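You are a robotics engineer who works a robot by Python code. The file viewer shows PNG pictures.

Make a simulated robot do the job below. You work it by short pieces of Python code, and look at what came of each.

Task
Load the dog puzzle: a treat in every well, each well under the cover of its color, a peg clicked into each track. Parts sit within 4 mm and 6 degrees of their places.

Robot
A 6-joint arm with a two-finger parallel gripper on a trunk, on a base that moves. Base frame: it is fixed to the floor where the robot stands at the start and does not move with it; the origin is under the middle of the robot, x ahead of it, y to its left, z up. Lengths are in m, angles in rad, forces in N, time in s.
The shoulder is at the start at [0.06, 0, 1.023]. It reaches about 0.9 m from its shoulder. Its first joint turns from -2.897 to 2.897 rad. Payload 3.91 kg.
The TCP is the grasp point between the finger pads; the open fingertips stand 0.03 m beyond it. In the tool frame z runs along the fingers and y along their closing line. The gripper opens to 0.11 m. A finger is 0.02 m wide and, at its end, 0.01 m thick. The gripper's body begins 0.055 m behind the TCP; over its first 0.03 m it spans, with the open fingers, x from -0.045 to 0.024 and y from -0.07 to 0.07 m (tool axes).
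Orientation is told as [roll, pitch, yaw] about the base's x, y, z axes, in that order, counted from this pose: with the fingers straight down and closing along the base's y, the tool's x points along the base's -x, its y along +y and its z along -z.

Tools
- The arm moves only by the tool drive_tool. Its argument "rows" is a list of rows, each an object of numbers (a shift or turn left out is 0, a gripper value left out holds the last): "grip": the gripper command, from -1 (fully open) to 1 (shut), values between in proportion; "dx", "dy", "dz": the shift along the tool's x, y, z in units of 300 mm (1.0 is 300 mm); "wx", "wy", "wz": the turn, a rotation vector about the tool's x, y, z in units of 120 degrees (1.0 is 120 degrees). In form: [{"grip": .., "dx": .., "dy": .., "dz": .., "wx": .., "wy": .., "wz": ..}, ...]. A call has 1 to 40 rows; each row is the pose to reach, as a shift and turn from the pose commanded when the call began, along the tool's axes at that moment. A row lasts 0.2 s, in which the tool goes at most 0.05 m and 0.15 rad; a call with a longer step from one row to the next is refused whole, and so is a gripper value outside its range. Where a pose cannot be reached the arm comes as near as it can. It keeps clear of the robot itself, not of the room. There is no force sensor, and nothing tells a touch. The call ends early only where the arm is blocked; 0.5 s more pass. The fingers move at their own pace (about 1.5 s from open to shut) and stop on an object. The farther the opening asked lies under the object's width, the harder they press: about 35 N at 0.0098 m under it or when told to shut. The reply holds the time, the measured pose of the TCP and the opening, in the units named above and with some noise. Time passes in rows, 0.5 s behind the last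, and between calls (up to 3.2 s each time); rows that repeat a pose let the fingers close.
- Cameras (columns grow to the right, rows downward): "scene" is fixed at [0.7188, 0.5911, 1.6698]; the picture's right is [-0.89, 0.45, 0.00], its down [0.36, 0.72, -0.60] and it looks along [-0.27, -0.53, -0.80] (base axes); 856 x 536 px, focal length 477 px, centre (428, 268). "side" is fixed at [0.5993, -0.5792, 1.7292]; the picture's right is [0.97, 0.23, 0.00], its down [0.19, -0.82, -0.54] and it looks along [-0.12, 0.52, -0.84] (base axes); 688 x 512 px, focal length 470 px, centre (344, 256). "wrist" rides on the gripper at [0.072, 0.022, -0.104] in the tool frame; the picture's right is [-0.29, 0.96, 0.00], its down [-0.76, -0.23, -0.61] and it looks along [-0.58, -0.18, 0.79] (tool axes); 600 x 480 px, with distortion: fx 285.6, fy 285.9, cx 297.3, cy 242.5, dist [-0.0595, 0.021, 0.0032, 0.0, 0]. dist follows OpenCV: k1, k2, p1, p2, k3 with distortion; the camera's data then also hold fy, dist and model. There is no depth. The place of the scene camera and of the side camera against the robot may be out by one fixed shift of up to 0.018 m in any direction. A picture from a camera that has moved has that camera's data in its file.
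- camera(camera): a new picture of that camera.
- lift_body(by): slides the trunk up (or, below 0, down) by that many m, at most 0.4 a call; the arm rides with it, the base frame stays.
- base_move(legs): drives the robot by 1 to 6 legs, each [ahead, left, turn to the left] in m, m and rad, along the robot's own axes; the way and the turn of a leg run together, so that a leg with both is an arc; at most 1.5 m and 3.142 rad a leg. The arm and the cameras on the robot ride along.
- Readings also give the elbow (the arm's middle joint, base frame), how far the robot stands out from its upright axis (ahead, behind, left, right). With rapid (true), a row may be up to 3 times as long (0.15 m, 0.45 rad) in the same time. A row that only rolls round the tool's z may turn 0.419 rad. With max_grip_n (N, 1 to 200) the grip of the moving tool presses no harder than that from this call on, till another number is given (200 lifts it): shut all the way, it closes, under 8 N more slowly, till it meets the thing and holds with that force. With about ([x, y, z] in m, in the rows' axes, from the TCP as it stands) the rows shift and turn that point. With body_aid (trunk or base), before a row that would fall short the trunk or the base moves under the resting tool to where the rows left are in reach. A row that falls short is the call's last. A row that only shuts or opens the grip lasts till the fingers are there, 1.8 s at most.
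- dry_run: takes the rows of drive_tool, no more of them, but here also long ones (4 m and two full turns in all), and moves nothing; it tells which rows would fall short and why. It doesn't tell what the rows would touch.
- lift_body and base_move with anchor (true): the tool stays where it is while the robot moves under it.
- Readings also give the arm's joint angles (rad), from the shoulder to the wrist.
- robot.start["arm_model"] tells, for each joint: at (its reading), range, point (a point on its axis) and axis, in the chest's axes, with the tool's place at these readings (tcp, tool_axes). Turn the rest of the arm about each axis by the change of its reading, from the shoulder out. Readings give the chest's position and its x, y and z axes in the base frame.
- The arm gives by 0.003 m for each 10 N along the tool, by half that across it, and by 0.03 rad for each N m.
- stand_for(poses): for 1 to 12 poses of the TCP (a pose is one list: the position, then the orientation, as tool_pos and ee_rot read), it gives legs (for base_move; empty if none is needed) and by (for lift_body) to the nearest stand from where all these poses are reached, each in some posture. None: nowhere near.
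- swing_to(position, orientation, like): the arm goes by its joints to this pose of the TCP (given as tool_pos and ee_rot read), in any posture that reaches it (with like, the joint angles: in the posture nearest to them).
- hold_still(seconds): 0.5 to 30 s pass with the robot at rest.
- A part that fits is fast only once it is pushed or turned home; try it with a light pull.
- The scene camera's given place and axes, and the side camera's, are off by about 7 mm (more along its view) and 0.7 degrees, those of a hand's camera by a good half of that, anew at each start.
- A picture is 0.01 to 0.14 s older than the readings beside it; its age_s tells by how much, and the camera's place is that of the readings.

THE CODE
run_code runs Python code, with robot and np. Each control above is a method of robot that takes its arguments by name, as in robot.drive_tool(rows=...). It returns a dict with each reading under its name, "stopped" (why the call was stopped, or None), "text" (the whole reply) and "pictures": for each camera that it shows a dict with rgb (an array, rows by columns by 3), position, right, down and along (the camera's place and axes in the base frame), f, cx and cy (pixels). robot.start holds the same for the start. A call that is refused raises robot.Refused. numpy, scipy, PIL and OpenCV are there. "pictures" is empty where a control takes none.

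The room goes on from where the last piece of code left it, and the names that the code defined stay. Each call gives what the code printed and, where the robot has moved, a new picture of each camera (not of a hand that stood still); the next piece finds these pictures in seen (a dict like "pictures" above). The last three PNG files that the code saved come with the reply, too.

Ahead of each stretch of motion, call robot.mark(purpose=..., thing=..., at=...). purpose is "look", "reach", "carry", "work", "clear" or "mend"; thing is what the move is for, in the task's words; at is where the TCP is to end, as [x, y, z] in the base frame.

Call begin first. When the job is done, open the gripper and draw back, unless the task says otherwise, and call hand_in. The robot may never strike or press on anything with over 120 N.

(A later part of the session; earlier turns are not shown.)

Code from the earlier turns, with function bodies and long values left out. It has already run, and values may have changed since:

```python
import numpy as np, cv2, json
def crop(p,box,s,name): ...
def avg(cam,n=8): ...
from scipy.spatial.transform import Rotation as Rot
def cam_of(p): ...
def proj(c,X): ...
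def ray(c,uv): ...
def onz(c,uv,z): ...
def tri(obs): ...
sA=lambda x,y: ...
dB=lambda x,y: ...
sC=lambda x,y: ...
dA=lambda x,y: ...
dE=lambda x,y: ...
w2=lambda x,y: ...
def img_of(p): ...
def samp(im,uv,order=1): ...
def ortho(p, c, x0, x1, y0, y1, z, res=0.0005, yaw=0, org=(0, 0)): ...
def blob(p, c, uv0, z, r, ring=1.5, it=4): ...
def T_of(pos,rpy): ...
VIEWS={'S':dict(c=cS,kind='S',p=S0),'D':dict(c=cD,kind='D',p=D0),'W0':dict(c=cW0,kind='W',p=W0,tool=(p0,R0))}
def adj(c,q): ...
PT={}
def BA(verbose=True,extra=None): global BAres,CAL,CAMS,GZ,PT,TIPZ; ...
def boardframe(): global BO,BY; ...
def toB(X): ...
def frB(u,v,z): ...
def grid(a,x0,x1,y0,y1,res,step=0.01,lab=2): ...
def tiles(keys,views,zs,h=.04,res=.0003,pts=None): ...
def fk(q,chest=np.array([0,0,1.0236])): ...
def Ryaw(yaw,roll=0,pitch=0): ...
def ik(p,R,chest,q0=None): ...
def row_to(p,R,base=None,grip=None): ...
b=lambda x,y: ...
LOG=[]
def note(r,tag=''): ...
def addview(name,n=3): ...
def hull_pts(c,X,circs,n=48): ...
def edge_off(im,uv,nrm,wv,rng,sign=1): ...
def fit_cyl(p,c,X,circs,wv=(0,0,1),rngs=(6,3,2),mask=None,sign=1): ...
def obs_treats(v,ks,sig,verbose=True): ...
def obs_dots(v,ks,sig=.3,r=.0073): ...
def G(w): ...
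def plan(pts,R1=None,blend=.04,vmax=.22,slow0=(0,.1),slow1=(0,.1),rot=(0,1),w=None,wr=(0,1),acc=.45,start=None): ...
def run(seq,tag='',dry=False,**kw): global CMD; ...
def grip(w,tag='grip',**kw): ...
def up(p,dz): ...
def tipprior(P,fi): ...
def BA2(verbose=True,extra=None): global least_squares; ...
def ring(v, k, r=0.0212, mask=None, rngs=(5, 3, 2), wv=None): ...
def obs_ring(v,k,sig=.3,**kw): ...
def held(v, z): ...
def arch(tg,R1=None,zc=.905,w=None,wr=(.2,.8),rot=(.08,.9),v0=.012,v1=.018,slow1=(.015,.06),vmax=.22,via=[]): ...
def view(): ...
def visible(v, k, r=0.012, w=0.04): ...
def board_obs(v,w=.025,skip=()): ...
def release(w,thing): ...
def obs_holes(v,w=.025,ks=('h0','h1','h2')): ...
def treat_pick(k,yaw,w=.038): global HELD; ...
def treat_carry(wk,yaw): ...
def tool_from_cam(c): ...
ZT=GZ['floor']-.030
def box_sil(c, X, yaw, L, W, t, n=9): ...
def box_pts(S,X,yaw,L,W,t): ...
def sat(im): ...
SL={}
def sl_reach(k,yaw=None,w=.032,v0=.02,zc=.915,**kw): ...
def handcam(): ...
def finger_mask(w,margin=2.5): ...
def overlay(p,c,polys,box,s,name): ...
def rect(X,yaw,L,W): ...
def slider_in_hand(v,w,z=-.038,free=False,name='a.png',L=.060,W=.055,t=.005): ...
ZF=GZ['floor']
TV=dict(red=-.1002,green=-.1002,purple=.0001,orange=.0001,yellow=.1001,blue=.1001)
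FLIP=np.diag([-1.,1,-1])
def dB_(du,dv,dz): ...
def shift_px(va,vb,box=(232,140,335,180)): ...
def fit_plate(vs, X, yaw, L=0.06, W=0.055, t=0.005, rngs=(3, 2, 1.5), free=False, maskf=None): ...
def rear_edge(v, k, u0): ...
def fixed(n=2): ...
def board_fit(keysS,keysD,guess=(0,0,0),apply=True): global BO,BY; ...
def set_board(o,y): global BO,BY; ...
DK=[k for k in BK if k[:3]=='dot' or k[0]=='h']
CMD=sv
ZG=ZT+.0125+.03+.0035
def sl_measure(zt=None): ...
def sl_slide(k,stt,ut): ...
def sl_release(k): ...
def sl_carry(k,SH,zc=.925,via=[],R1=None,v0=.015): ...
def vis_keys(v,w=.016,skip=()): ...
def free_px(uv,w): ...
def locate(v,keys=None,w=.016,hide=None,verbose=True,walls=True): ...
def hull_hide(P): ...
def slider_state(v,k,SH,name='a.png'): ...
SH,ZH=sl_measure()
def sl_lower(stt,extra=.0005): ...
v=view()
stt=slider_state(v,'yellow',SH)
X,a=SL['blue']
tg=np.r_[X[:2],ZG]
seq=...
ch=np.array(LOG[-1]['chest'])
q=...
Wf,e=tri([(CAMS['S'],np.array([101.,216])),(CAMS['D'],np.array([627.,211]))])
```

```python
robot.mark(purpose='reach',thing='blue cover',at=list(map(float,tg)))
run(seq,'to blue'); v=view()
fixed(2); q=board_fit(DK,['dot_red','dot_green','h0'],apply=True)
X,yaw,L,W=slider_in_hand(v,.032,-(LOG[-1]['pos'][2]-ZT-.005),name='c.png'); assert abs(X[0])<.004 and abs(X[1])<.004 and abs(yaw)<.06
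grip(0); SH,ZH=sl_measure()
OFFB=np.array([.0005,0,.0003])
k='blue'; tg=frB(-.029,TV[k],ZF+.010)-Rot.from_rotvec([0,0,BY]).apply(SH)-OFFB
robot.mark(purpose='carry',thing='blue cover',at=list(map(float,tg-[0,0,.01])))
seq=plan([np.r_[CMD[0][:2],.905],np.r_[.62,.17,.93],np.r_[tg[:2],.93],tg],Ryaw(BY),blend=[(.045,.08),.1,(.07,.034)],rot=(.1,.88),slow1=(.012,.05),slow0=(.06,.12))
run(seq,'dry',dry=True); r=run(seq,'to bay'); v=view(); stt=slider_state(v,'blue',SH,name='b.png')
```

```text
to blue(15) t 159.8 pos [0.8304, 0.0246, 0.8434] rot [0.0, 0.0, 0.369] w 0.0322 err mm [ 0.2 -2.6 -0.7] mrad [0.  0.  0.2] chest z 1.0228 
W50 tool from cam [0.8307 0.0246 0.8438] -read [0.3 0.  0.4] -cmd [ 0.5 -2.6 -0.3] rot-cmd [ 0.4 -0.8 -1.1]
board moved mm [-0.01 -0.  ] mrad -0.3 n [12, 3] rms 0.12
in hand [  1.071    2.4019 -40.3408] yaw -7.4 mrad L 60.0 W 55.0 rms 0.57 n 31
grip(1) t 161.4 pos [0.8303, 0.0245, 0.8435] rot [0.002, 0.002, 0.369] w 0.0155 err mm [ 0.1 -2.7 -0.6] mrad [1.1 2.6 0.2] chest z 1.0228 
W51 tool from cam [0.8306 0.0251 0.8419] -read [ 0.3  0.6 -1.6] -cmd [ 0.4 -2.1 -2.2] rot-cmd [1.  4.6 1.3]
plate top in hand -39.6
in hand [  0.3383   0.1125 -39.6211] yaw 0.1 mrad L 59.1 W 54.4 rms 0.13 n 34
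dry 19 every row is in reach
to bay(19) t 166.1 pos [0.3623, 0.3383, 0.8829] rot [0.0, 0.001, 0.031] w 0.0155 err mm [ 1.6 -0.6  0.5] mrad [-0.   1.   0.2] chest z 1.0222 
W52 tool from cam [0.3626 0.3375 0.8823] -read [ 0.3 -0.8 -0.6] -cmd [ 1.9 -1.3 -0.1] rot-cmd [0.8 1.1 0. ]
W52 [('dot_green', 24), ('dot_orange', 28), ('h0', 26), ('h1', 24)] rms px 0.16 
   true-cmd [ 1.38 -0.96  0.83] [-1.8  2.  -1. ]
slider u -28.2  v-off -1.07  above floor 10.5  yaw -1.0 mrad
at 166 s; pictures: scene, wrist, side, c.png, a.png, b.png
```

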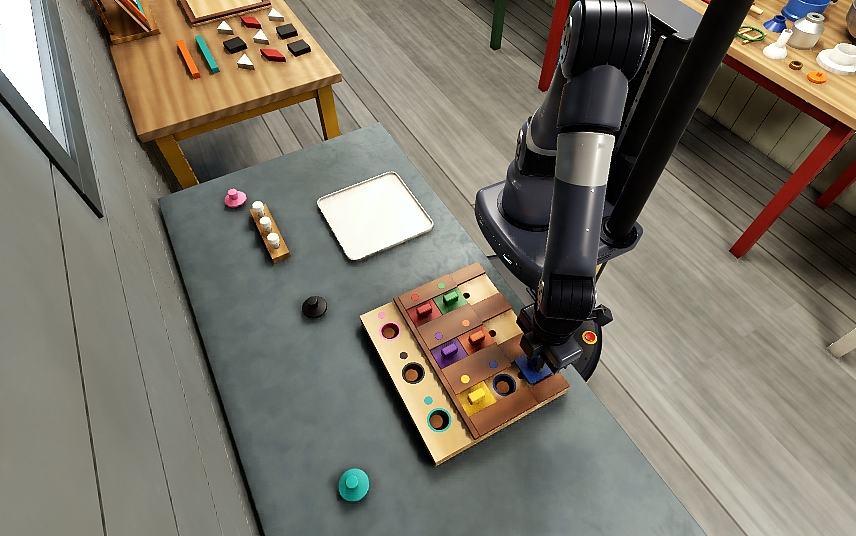

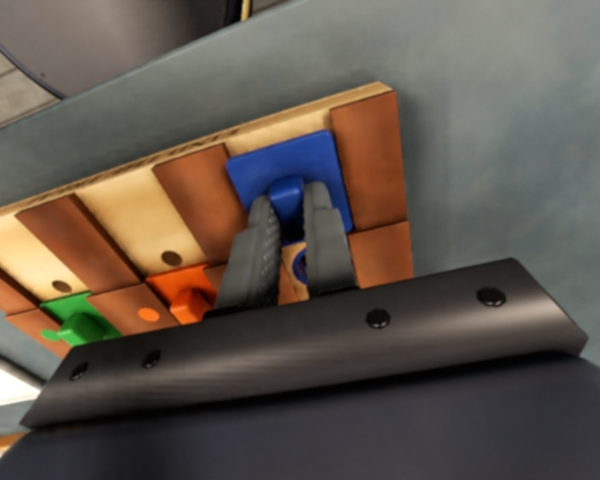

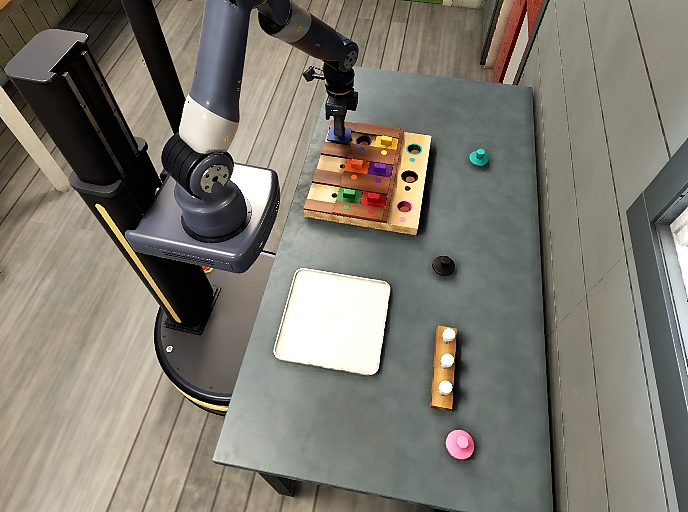

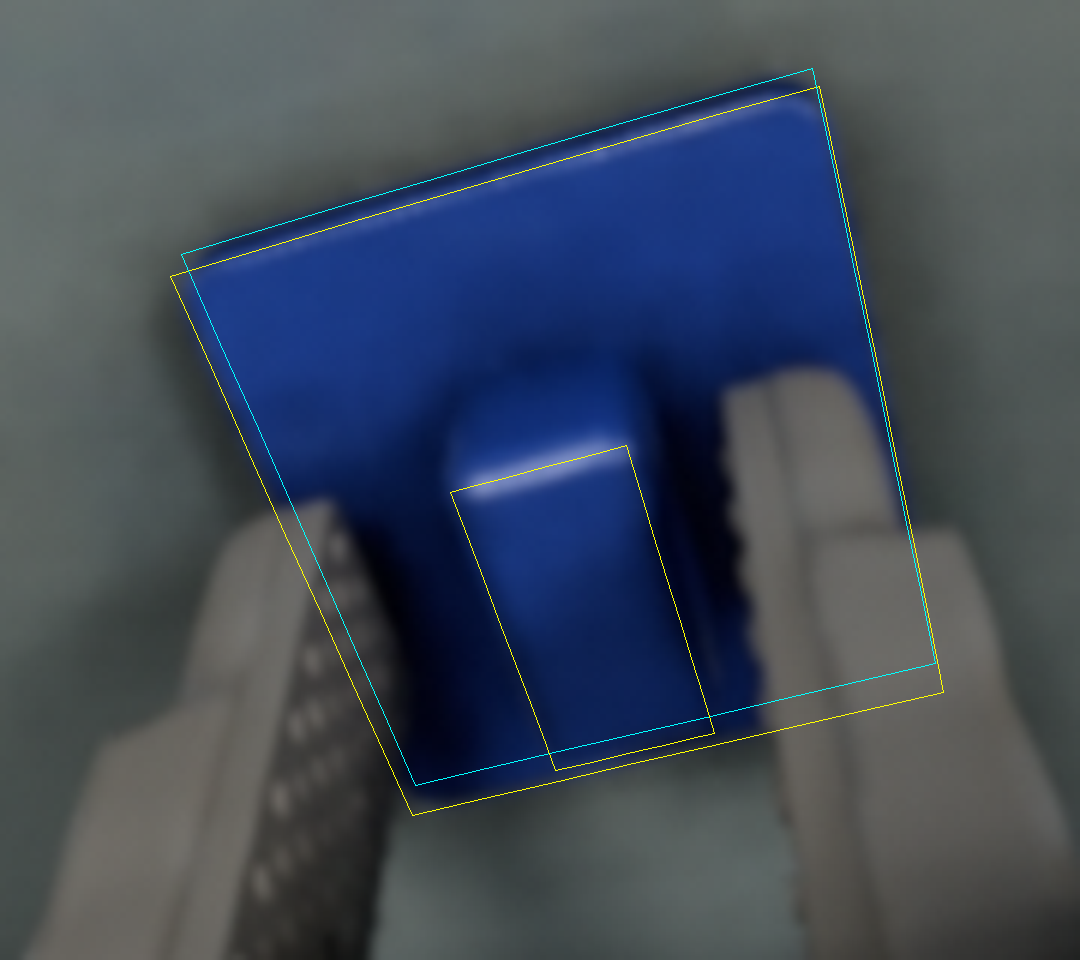

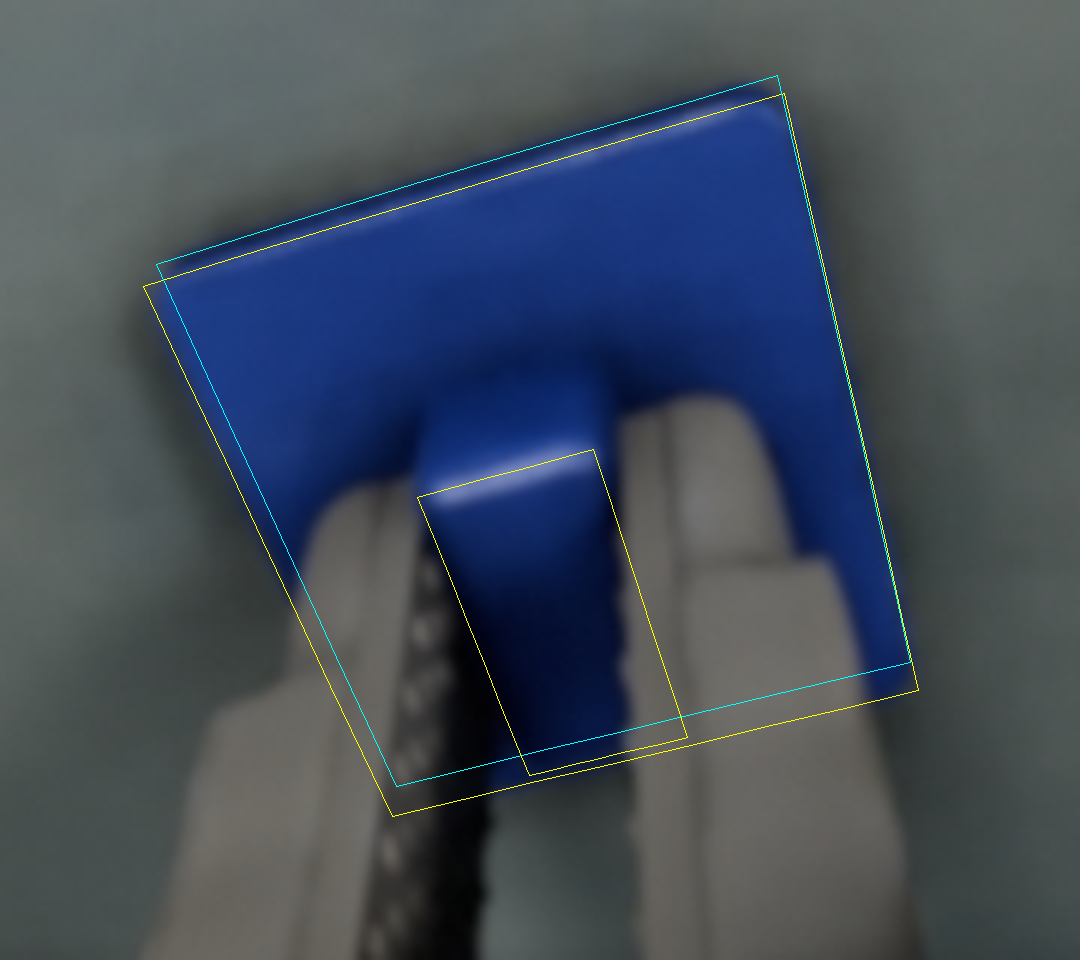

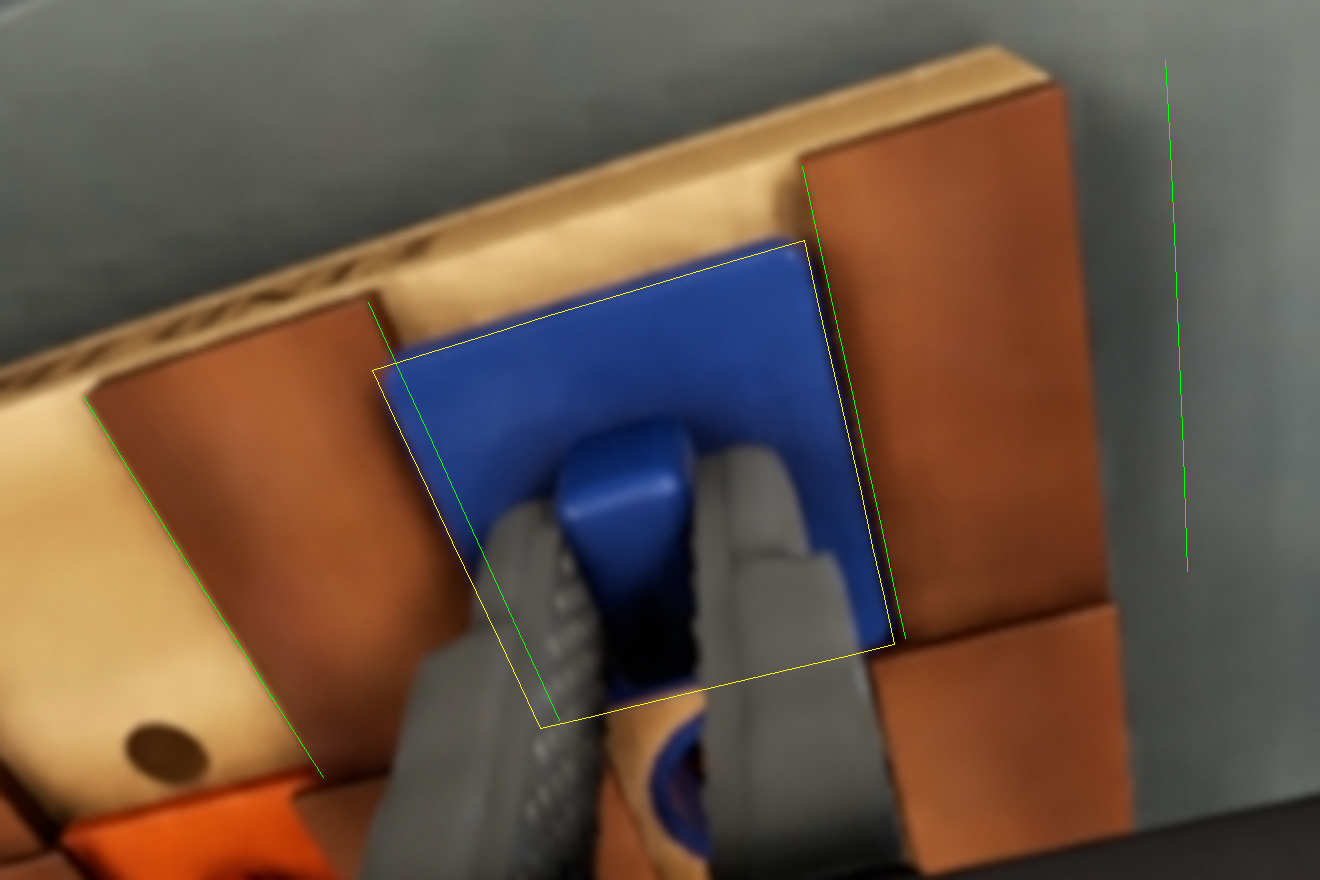

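```python
sl_lower((stt[0],stt[1]*.8,stt[2],stt[3]),extra=.0005); v=view(); stt=slider_state(v,'blue',SH,name='b.png')
assert stt[2]<.0012 and abs(stt[1])<.0014
sl_slide('blue',stt,.0392); v=view(); stt=slider_state(v,'blue',SH); rear_edge(v,'blue',stt[0])
for k in('k_pink','k_black','k_teal','peg0','peg1','peg2'): print(k,PT[k])
```

```text
lower(4) t 167.1 pos [0.3614, 0.3391, 0.8723] rot [0.0, -0.001, 0.031] w 0.0155 err mm [ 0.8 -0.6  1. ] mrad [ 0.  -1.  -0.3] chest z 1.0223 
W53 tool from cam [0.3622 0.339  0.8741] -read [ 0.8 -0.1  1.8] -cmd [ 1.6 -0.8  2.8] rot-cmd [1.4 0.4 1.9]
W53 [('dot_orange', 17), ('h0', 28), ('h1', 24)] rms px 0.21 
   true-cmd [ 0.7  -0.49  2.85] [1.  1.7 0.5]
slider u -28.9  v-off 0.40  above floor 1.5  yaw 1.0 mrad
Traceback (most recent call last):
  File "code54", line 2, in <module>
    assert stt[2]<.0012 and abs(stt[1])<.0014
           ^^^^^^^^^^^^^^^^^^^^^^^^^^^^^^^^^^
AssertionError
at 167 s; pictures: scene, wrist, side, b.png
```

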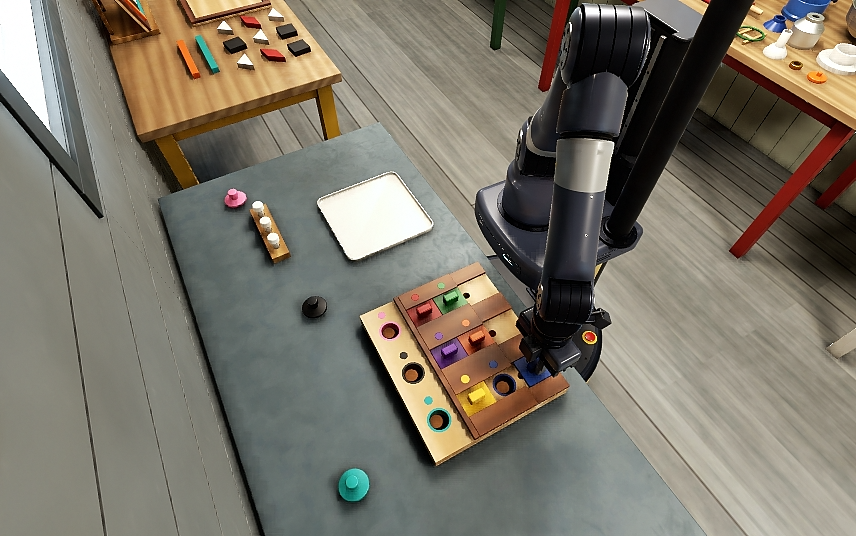

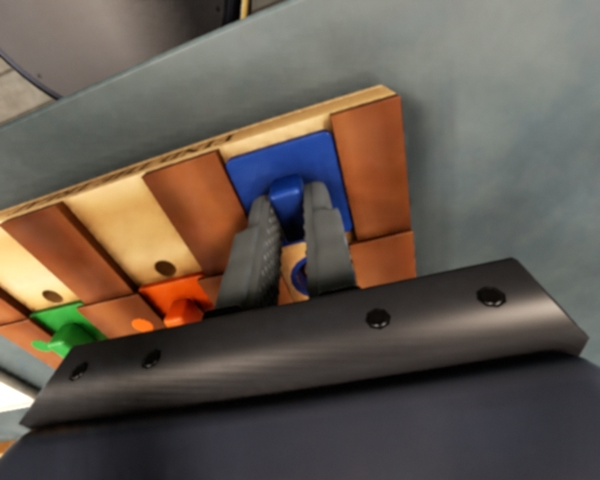

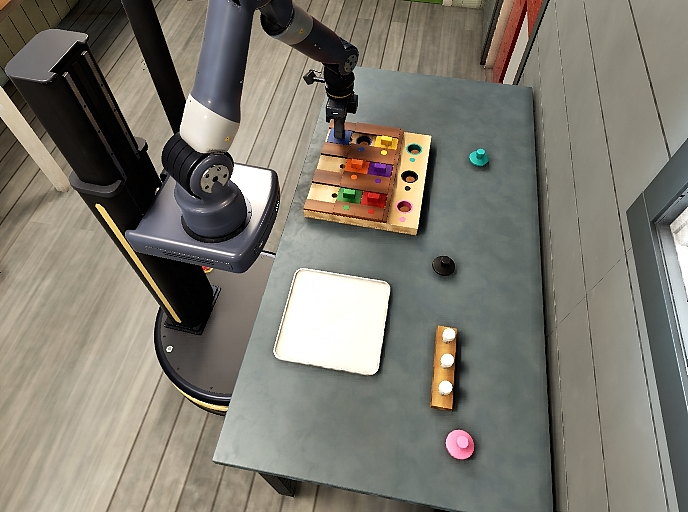

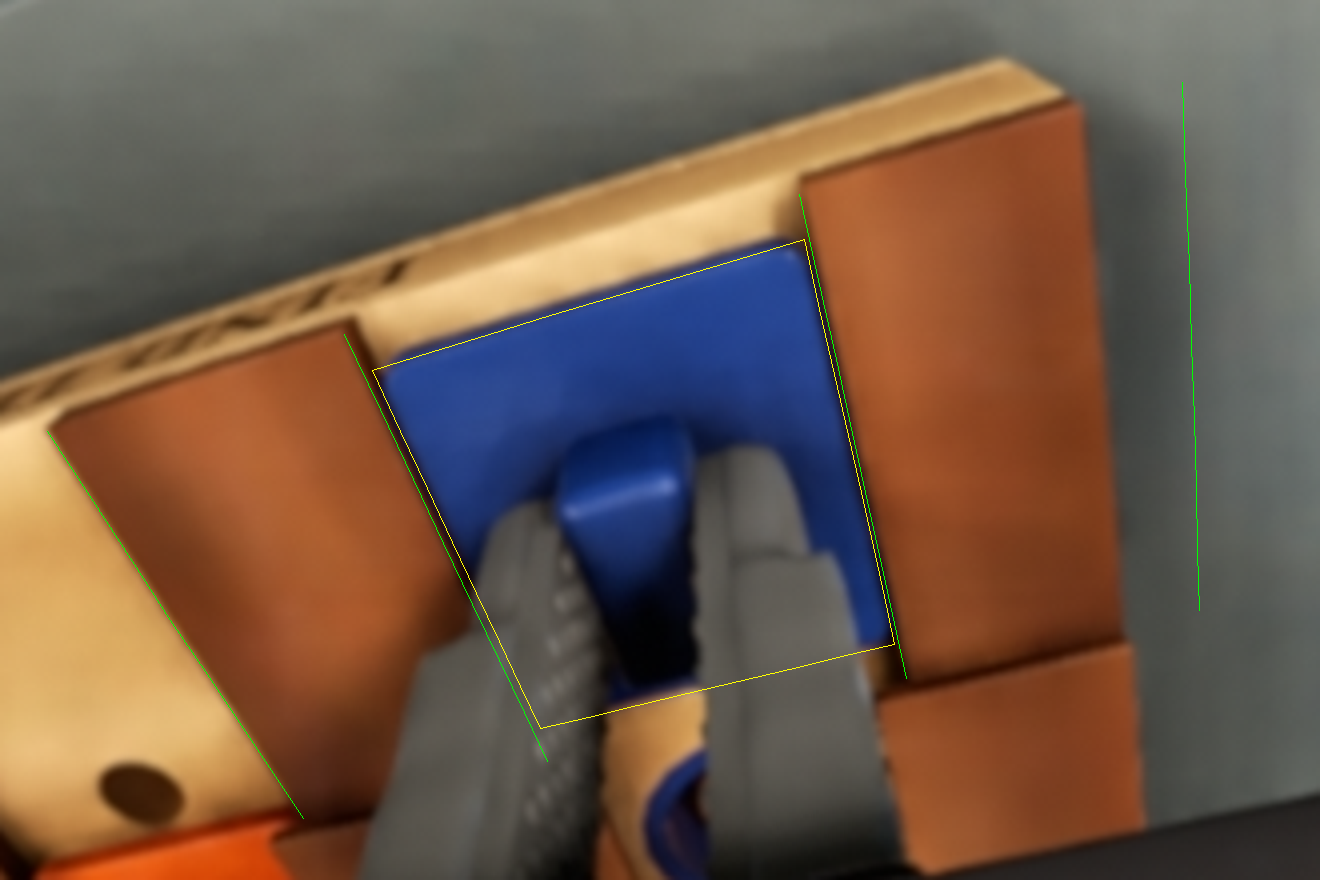

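```python
SH=SH+[.0006,0,-.0012]; stt=slider_state(v,'blue',SH,name=None)
sl_slide('blue',stt,.0392); v=view(); stt=slider_state(v,'blue',SH); rear_edge(v,'blue',stt[0])
for k in('k_pink','k_black','k_teal','peg0','peg1','peg2'): print(k,PT[k])
```

```text
W53 [('dot_orange', 17), ('h0', 28), ('h1', 24)] rms px 0.21 
   true-cmd [ 0.7  -0.49  2.85] [1.  1.7 0.5]
slider u -28.3  v-off 0.40  above floor 0.3  yaw 1.0 mrad
slide(6) t 168.7 pos [0.4284, 0.3401, 0.8737] rot [0.0, 0.001, 0.031] w 0.0155 err mm [ 0.3 -1.5  2.4] mrad [-0.   1.  -0.3] chest z 1.0223 
W54 tool from cam [0.4291 0.341  0.8729] -read [ 0.7  0.9 -0.8] -cmd [ 0.9 -0.6  1.6] rot-cmd [0.5 0.8 0.4]
W54 [('dot_blue', 19), ('dot_orange', 28), ('dot_purple', 26), ('dot_red', 12), ('h1', 22), ('h2', 21)] rms px 0.18 
   true-cmd [ 0.48 -0.83  1.89] [-0.6  2.2 -0.9]
slider u 38.9  v-off -0.24  above floor -0.6  yaw -0.4 mrad
blue centre u 38.5 (by near edge), turn -0.1 deg
k_pink [ 0.7638 -0.3718  0.8328]
k_black [0.6876 0.0116 0.8328]
k_teal [0.7402 0.3717 0.8329]
peg0 [ 0.7196 -0.2847  0.8484]
peg1 [ 0.7168 -0.2292  0.8484]
peg2 [ 0.7143 -0.1743  0.8484]
at 169 s; pictures: scene, wrist, side, a.png
```

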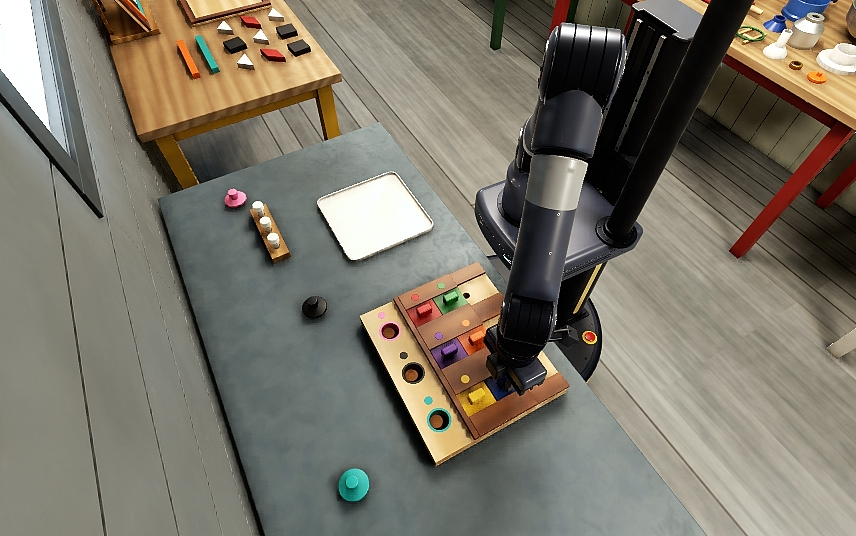

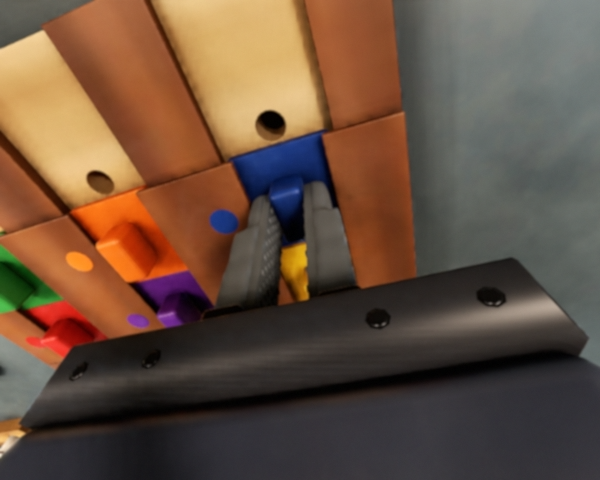

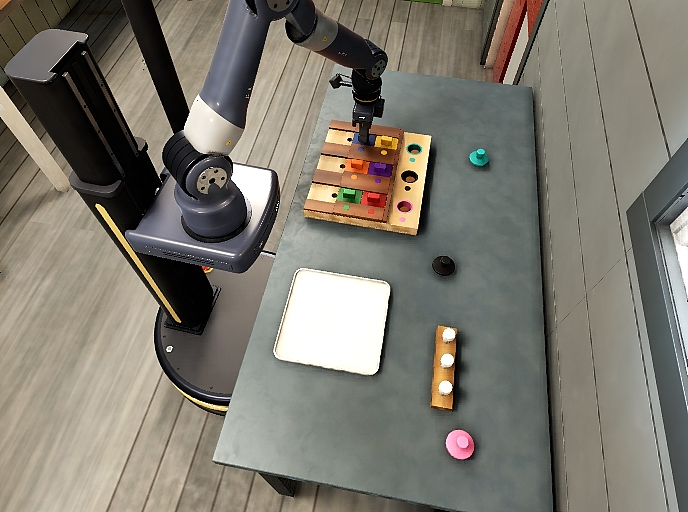

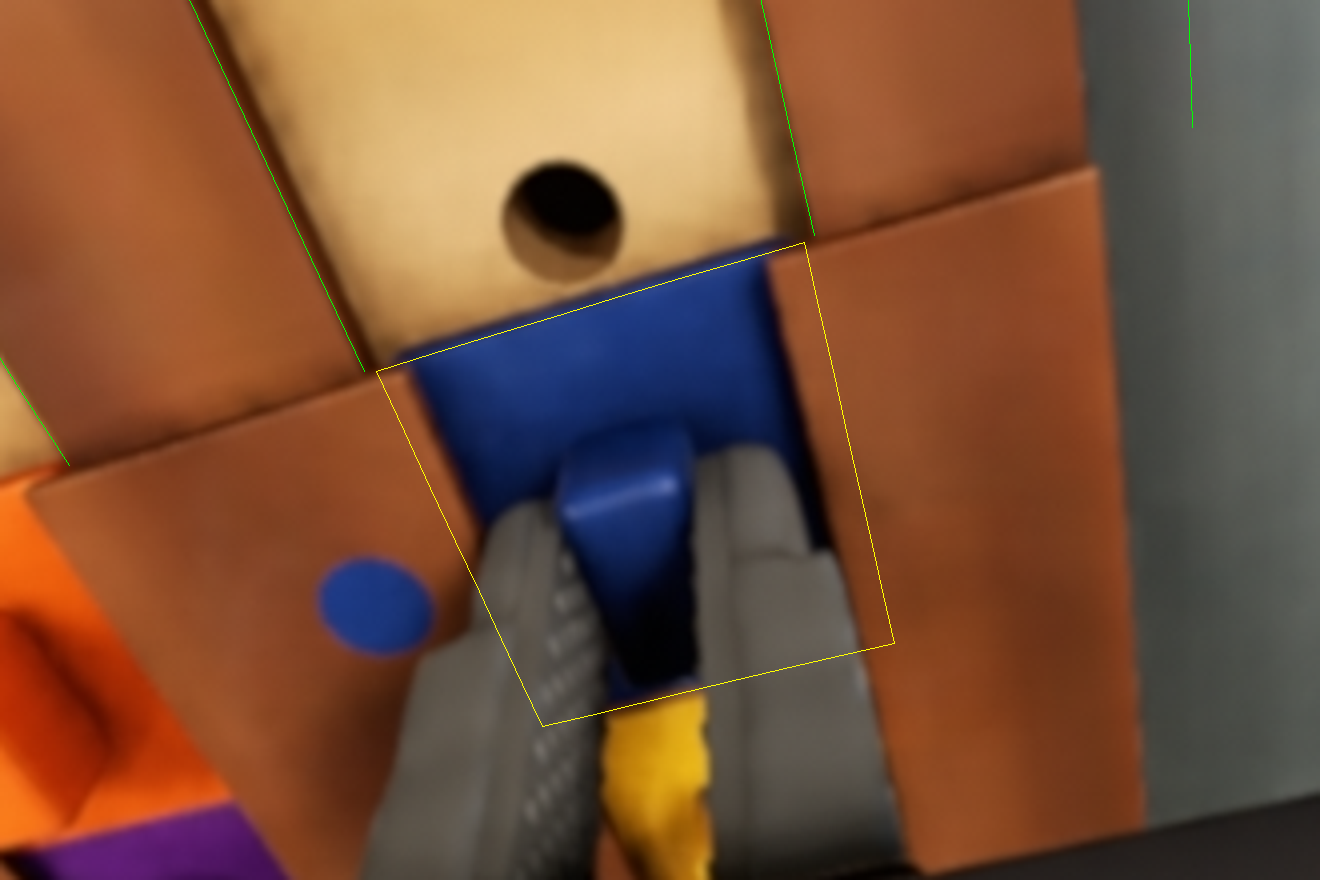

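```python
ZD=ZT+.013
CV={}
for k,wv,sg in(('pink',(1,-1,0),-1),('teal',(-1,.6,.4),-1),('black',(.3,.3,.3),1)):
    Xs=[]
    for vv in 'SD':
        c=CAMS[vv]; kd=(PT['k_'+k]-c['C'])[:2]; kd/=np.linalg.norm(kd)
        X,dr,e,f=fit_cyl(VIEWS[vv]['p'],c,np.r_[PT['k_'+k][:2],ZD],[(.026,0),(.026,-.004)],wv=wv,sign=sg,rngs=(2,1.5),mask=lambda d:d[:,:2]@kd<.02); Xs.append(X); print(k,vv,X,'dr %.2f rms %.2f'%(dr*1e3,e))
    CV[k]=(np.mean(Xs,0)+np.r_[PT['k_'+k][:2],ZD])/2
def cover_pose(k,yaw,pit):
    R=Ryaw(yaw,0,pit); G_=np.r_[CV[k][:2],ZT+.027]   # knob axis meets the finger's middle line here
    return G_-R[:,2]*(.03-.007),R
tg,R=cover_pose('teal',.5,-.25); print(tg,tg+R[:,2]*.03)
seq=plan([np.r_[CMD[0][:2],.92],np.r_[tg[:2],.91],tg],R,blend=[(.027,.08),(.08,.04)],w=.038,wr=(.25,.8),rot=(.12,.85),slow1=(.015,.06))
r=run(seq,'dry',dry=True); assert 'every row' in r['text']
sl_release('blue')
robot.mark(purpose='reach',thing='teal cover',at=list(map(float,tg)))
run(seq,'to teal'); v=view(); crop(VIEWS[v]['p'],(180,110,420,310),5,'a.png')
```

```text
pink S [ 0.7641 -0.3705  0.8111] dr -0.40 rms 0.32
pink D [ 0.7632 -0.3723  0.8111] dr 0.12 rms 0.16
teal S [0.7401 0.3735 0.8111] dr -0.58 rms 0.14
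teal D [0.7403 0.371  0.8111] dr -1.10 rms 0.15
black S [0.6886 0.0143 0.8111] dr 0.15 rms 0.19
black D [0.6881 0.0098 0.8111] dr 0.07 rms 0.17
[0.7352 0.3692 0.8473] [0.7418 0.3728 0.8183]
dry 12 every row is in reach
open(1) t 169.2 pos [0.4299, 0.3397, 0.8716] rot [0.0, 0.001, 0.031] w 0.0213 err mm [ 1.8 -1.9  0.3] mrad [-0.   1.  -0.3] chest z 1.0221 
to teal(12) t 172.8 pos [0.7355, 0.3688, 0.848] rot [0.0, -0.247, 0.498] w 0.0383 err mm [ 0.3 -0.4  0.7] mrad [-1.4  2.6 -2. ] chest z 1.0226 
W55 tool from cam [0.7355 0.3676 0.8489] -read [ 0.  -1.2  0.9] -cmd [ 0.3 -1.7  1.5] rot-cmd [-1.2  0.8 -0. ]
at 173 s; pictures: scene, wrist, side, a.png
```

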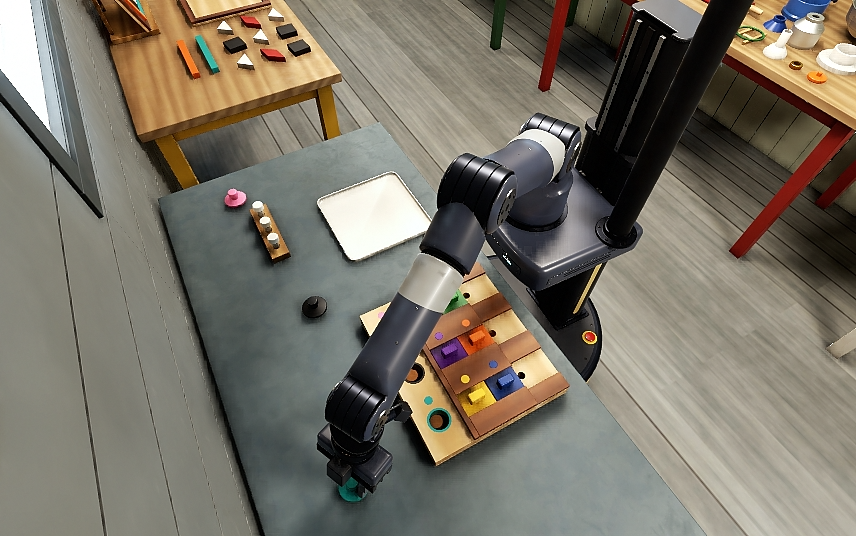

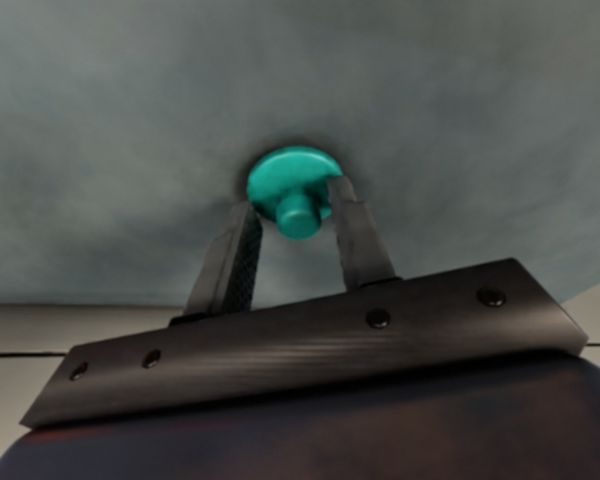

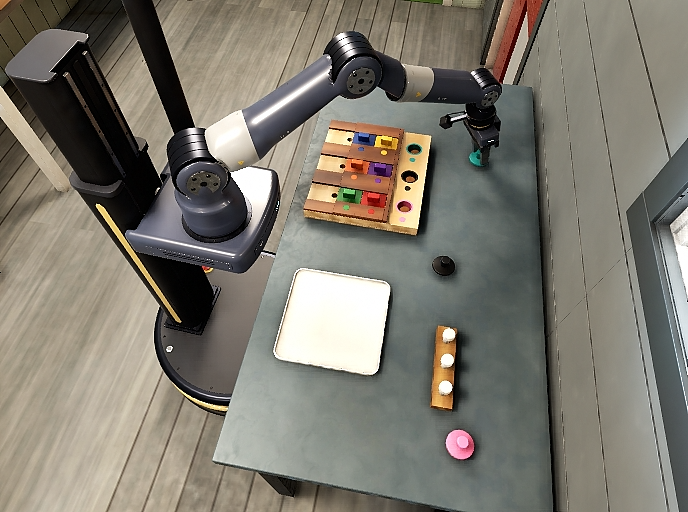

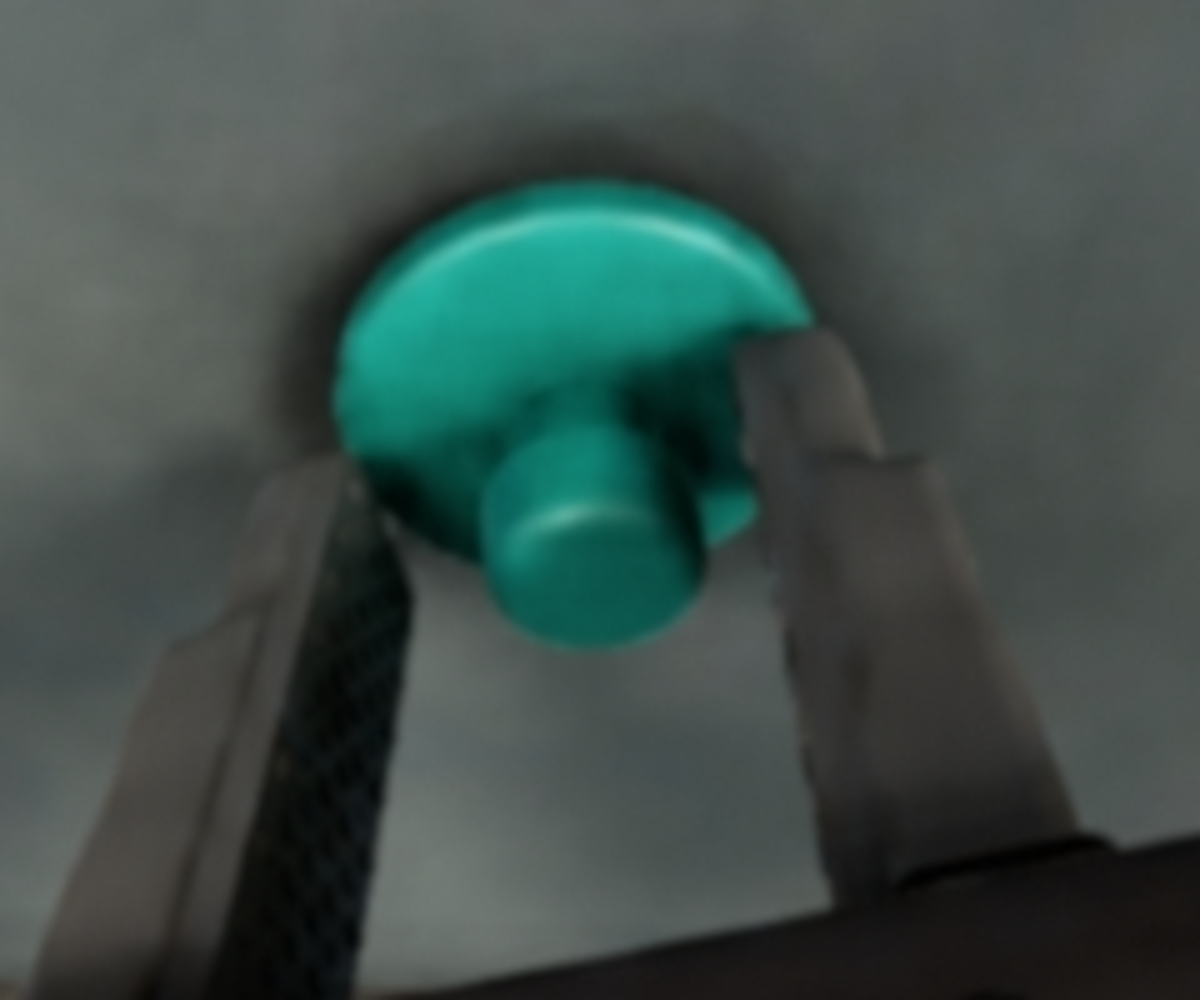

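```python
def circ(X,r,n=40): th=np.linspace(0,2*np.pi,n+1); return X+np.stack([r*np.cos(th),r*np.sin(th),0*th],-1)
def cover_measure(v,k,w,name='a.png',wv=None,sg=None,z=None):
    wv,sg={'pink':((1,-1,0),-1),'teal':((-1,.6,.4),-1),'black':((.3,.3,.3),1)}[k] if wv is None else (wv,sg)
    c=dict(CAMS[v]); tp,tR=tool_from_cam(c); dz=(LOG[-1]['pos'][2]-tp[2])/2; c['C']=c['C']+[0,0,dz]; tp=tp+[0,0,dz]
    X0=np.r_[CV[k][:2],ZD]; fm=finger_mask(w,3)
    for it in range(2):
        kn=cv2.convexHull(proj(c,np.vstack([circ(X0+[0,0,.022],.011),circ(X0+[0,0,.008],.011)])).astype(np.float32))
        def m(d):
            uv=proj(c,X0+d); return fm(None,uv)&np.array([cv2.pointPolygonTest(kn,tuple(map(float,u)),True)<-3 for u in uv])
        X0,dr,e,f=fit_cyl(VIEWS[v]['p'],c,X0,[(.026,0),(.026,-.004)],wv=wv,sign=sg,rngs=(7,3,2) if it==0 else (3,2),mask=m)
    d=tR.T@(X0-tp); print(k,'disc top in tool mm',np.round(d*1e3,2),'dr %.2f rms %.2f f %.2f'%(dr*1e3,e,f))
    overlay(VIEWS[v]['p'],c,[(circ(X0,.026+dr),(255,255,0)),(circ(X0-[0,0,.004],.026+dr),(0,255,255)),(circ(X0+[0,0,.0217],.01),(255,255,0))],(210,120,380,260),6,name)
    return d,tR.T@np.array([0,0,1.])
cover_measure(v,'teal',.038,'b.png')
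r=grip(0); v=view(); CH,CU=cover_measure(v,'teal',r['width'])
```

```text
teal disc top in tool mm [ 3.21  2.73 37.74] dr -0.67 rms 0.11 f 0.44
grip(1) t 174.5 pos [0.7364, 0.3676, 0.8471] rot [0.002, -0.244, 0.498] w 0.0204 err mm [ 1.2 -1.6 -0.2] mrad [-1.2  6.2 -1.5] chest z 1.0226 
W56 tool from cam [0.7358 0.3666 0.847 ] -read [-0.6 -1.  -0.1] -cmd [ 0.5 -2.6 -0.3] rot-cmd [-1.5  5.3 -2.1]
teal disc top in tool mm [ 3.13  0.44 36.33] dr -0.73 rms 0.14 f 0.48
at 175 s; pictures: scene, wrist, side, b.png, a.png
```

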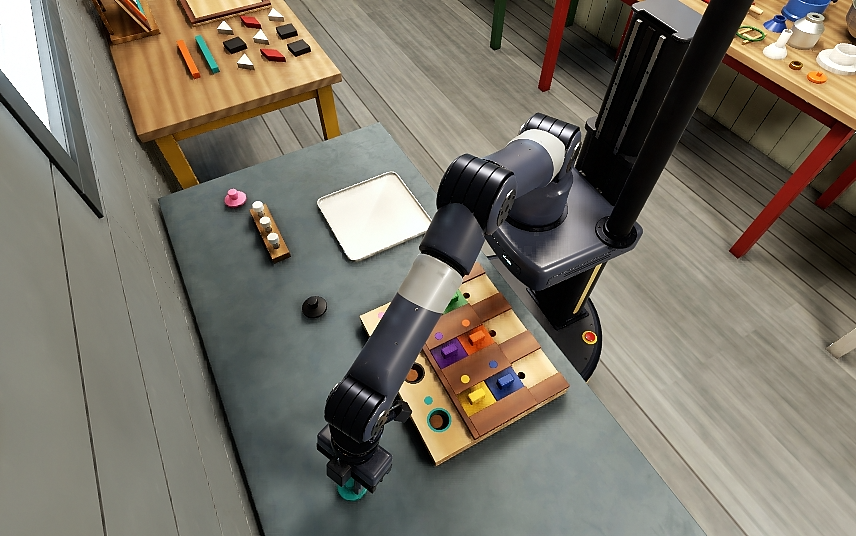

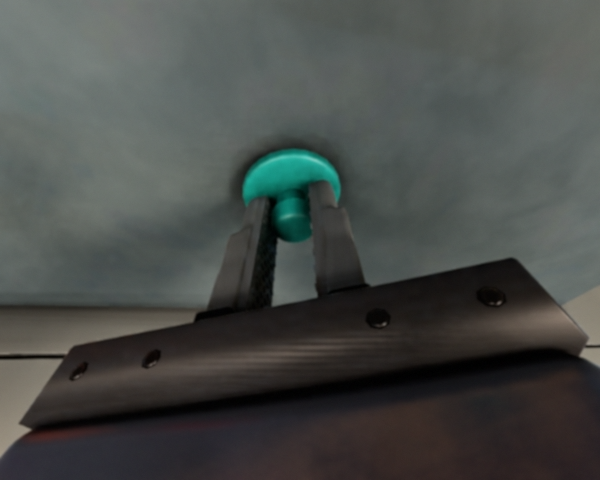

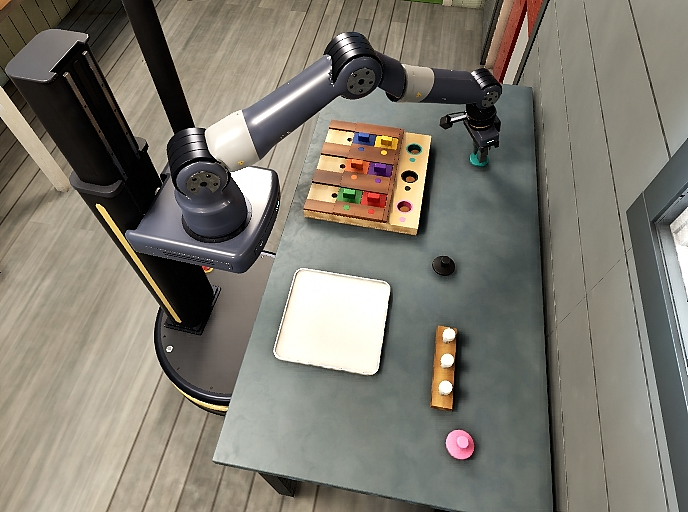

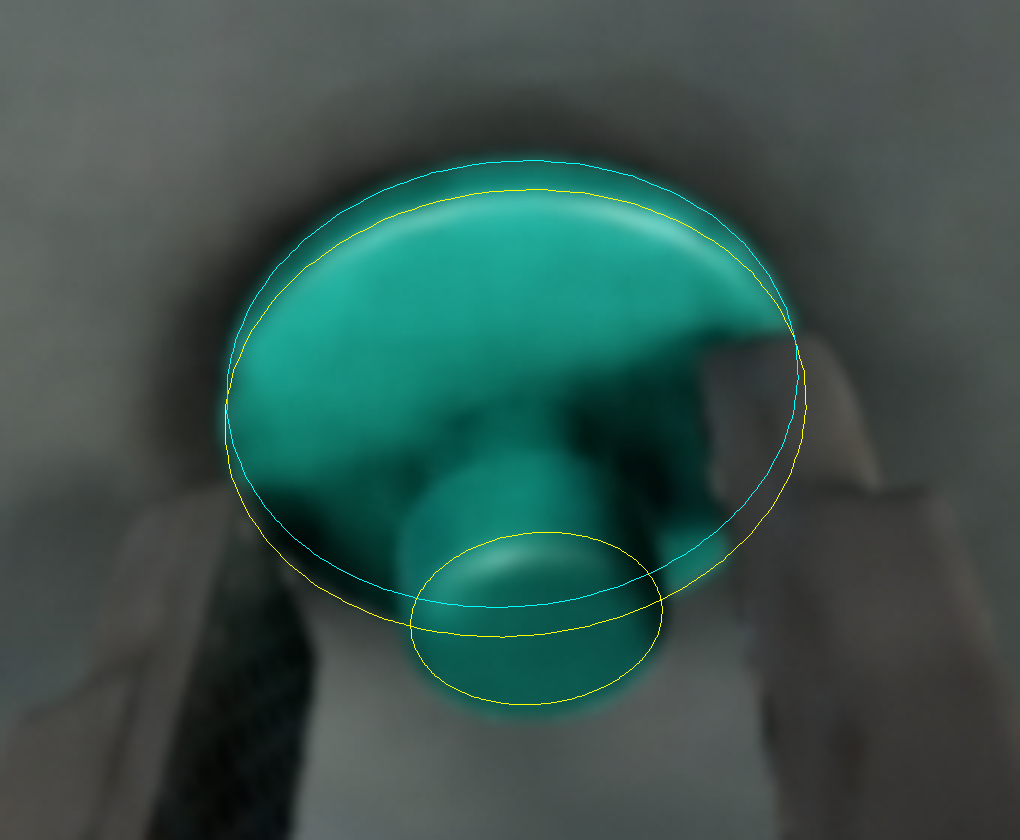

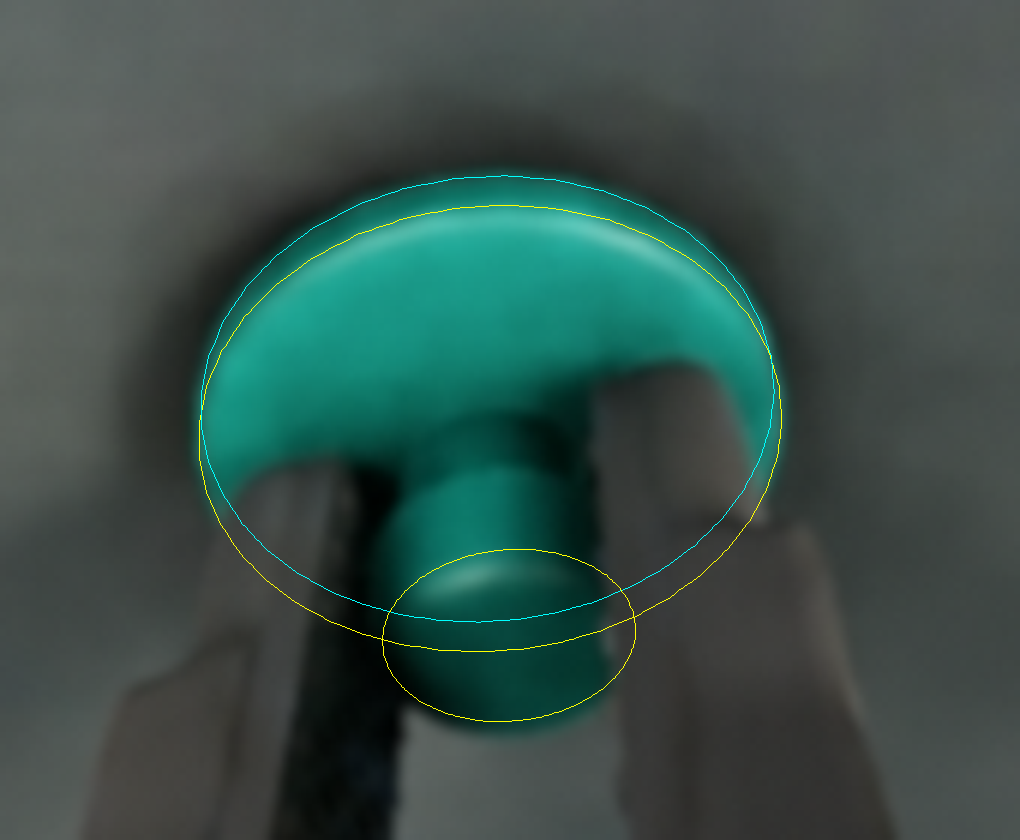

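```python
ZD=ZT+.0113
CH,CU=cover_measure(v,'teal',.0204)
def cover_carry(k,CH,R,v0=.04,zc=.925,via=[]):
    # disc top 16 mm over the board: the plug's end hangs about 5 mm above it
    tg=PT['w_'+k]+[0,0,.0165]-R@CH-np.array([.0005,-.0006,.0005])
    robot.mark(purpose='carry',thing=k+' cover',at=list(map(float,tg-[0,0,.012])))
    seq=arch(tg,R,zc=zc,v0=v0,v1=.012,rot=(.1,.88),slow1=(.012,.05),via=via); r=run(seq,'dry',dry=True); assert 'every row' in r['text']
    r=run(seq,'to well'); return view()
def cover_state(v,k,CH,CU,name='b.png'):
    # hide what the held disc covers
    e1=np.cross(CU,[0,1,0]); e1/=np.linalg.norm(e1); e2=np.cross(CU,e1); th=np.linspace(0,2*np.pi,24)
    D=CH+.026*(np.cos(th)[:,None]*e1+np.sin(th)[:,None]*e2); hide=hull_hide(np.vstack([D,D-CU*.005])@FLIP)
    tp,tR=locate(v,w=.021,hide=hide); X=tp+tR@CH; up_=tR@CU; Xp=X-up_*.0113; d=Xp-PT['w_'+k]
    print(k,'plug end off well mm',np.round(d*1e3,2),'tilt mrad',np.round(up_[:2]*1e3,1))
    overlay(VIEWS[v]['p'],CAMS[v],[(circ(X,.0257),(255,255,0)),(circ(PT['w_'+k],.0215),(0,255,0)),(circ(PT['w_'+k],.0175),(0,255,0))],(190,100,400,270),6,name)
    return d
v=cover_carry('teal',CH,Ryaw(.5,0,-.25),zc=.91); d=cover_state(v,'teal',CH,CU)
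```

```text
teal disc top in tool mm [ 2.16  0.11 38.32] dr -0.37 rms 0.14 f 0.48
dry 9 every row is in reach
to well(9) t 176.7 pos [0.5615, 0.3412, 0.882] rot [0.0, -0.244, 0.498] w 0.0204 err mm [ 2.1 -1.1  0.3] mrad [-2.9  5.3 -2. ] chest z 1.0226 
W57 tool from cam [0.5611 0.3426 0.8831] -read [-0.4  1.4  1.1] -cmd [1.7 0.3 1.4] rot-cmd [-1.9  4.3  0.2]
W57 [('dot_black', 17), ('dot_teal', 28), ('dot_yellow', 13)] rms px 0.10 
   true-cmd [ 0.38 -0.25  0.58] [-1.6  4.2 -1.1]
teal plug end off well mm [-0.26  0.28  5.25] tilt mrad [-1.1  0.1]
at 177 s; pictures: scene, wrist, side, a.png, b.png
```

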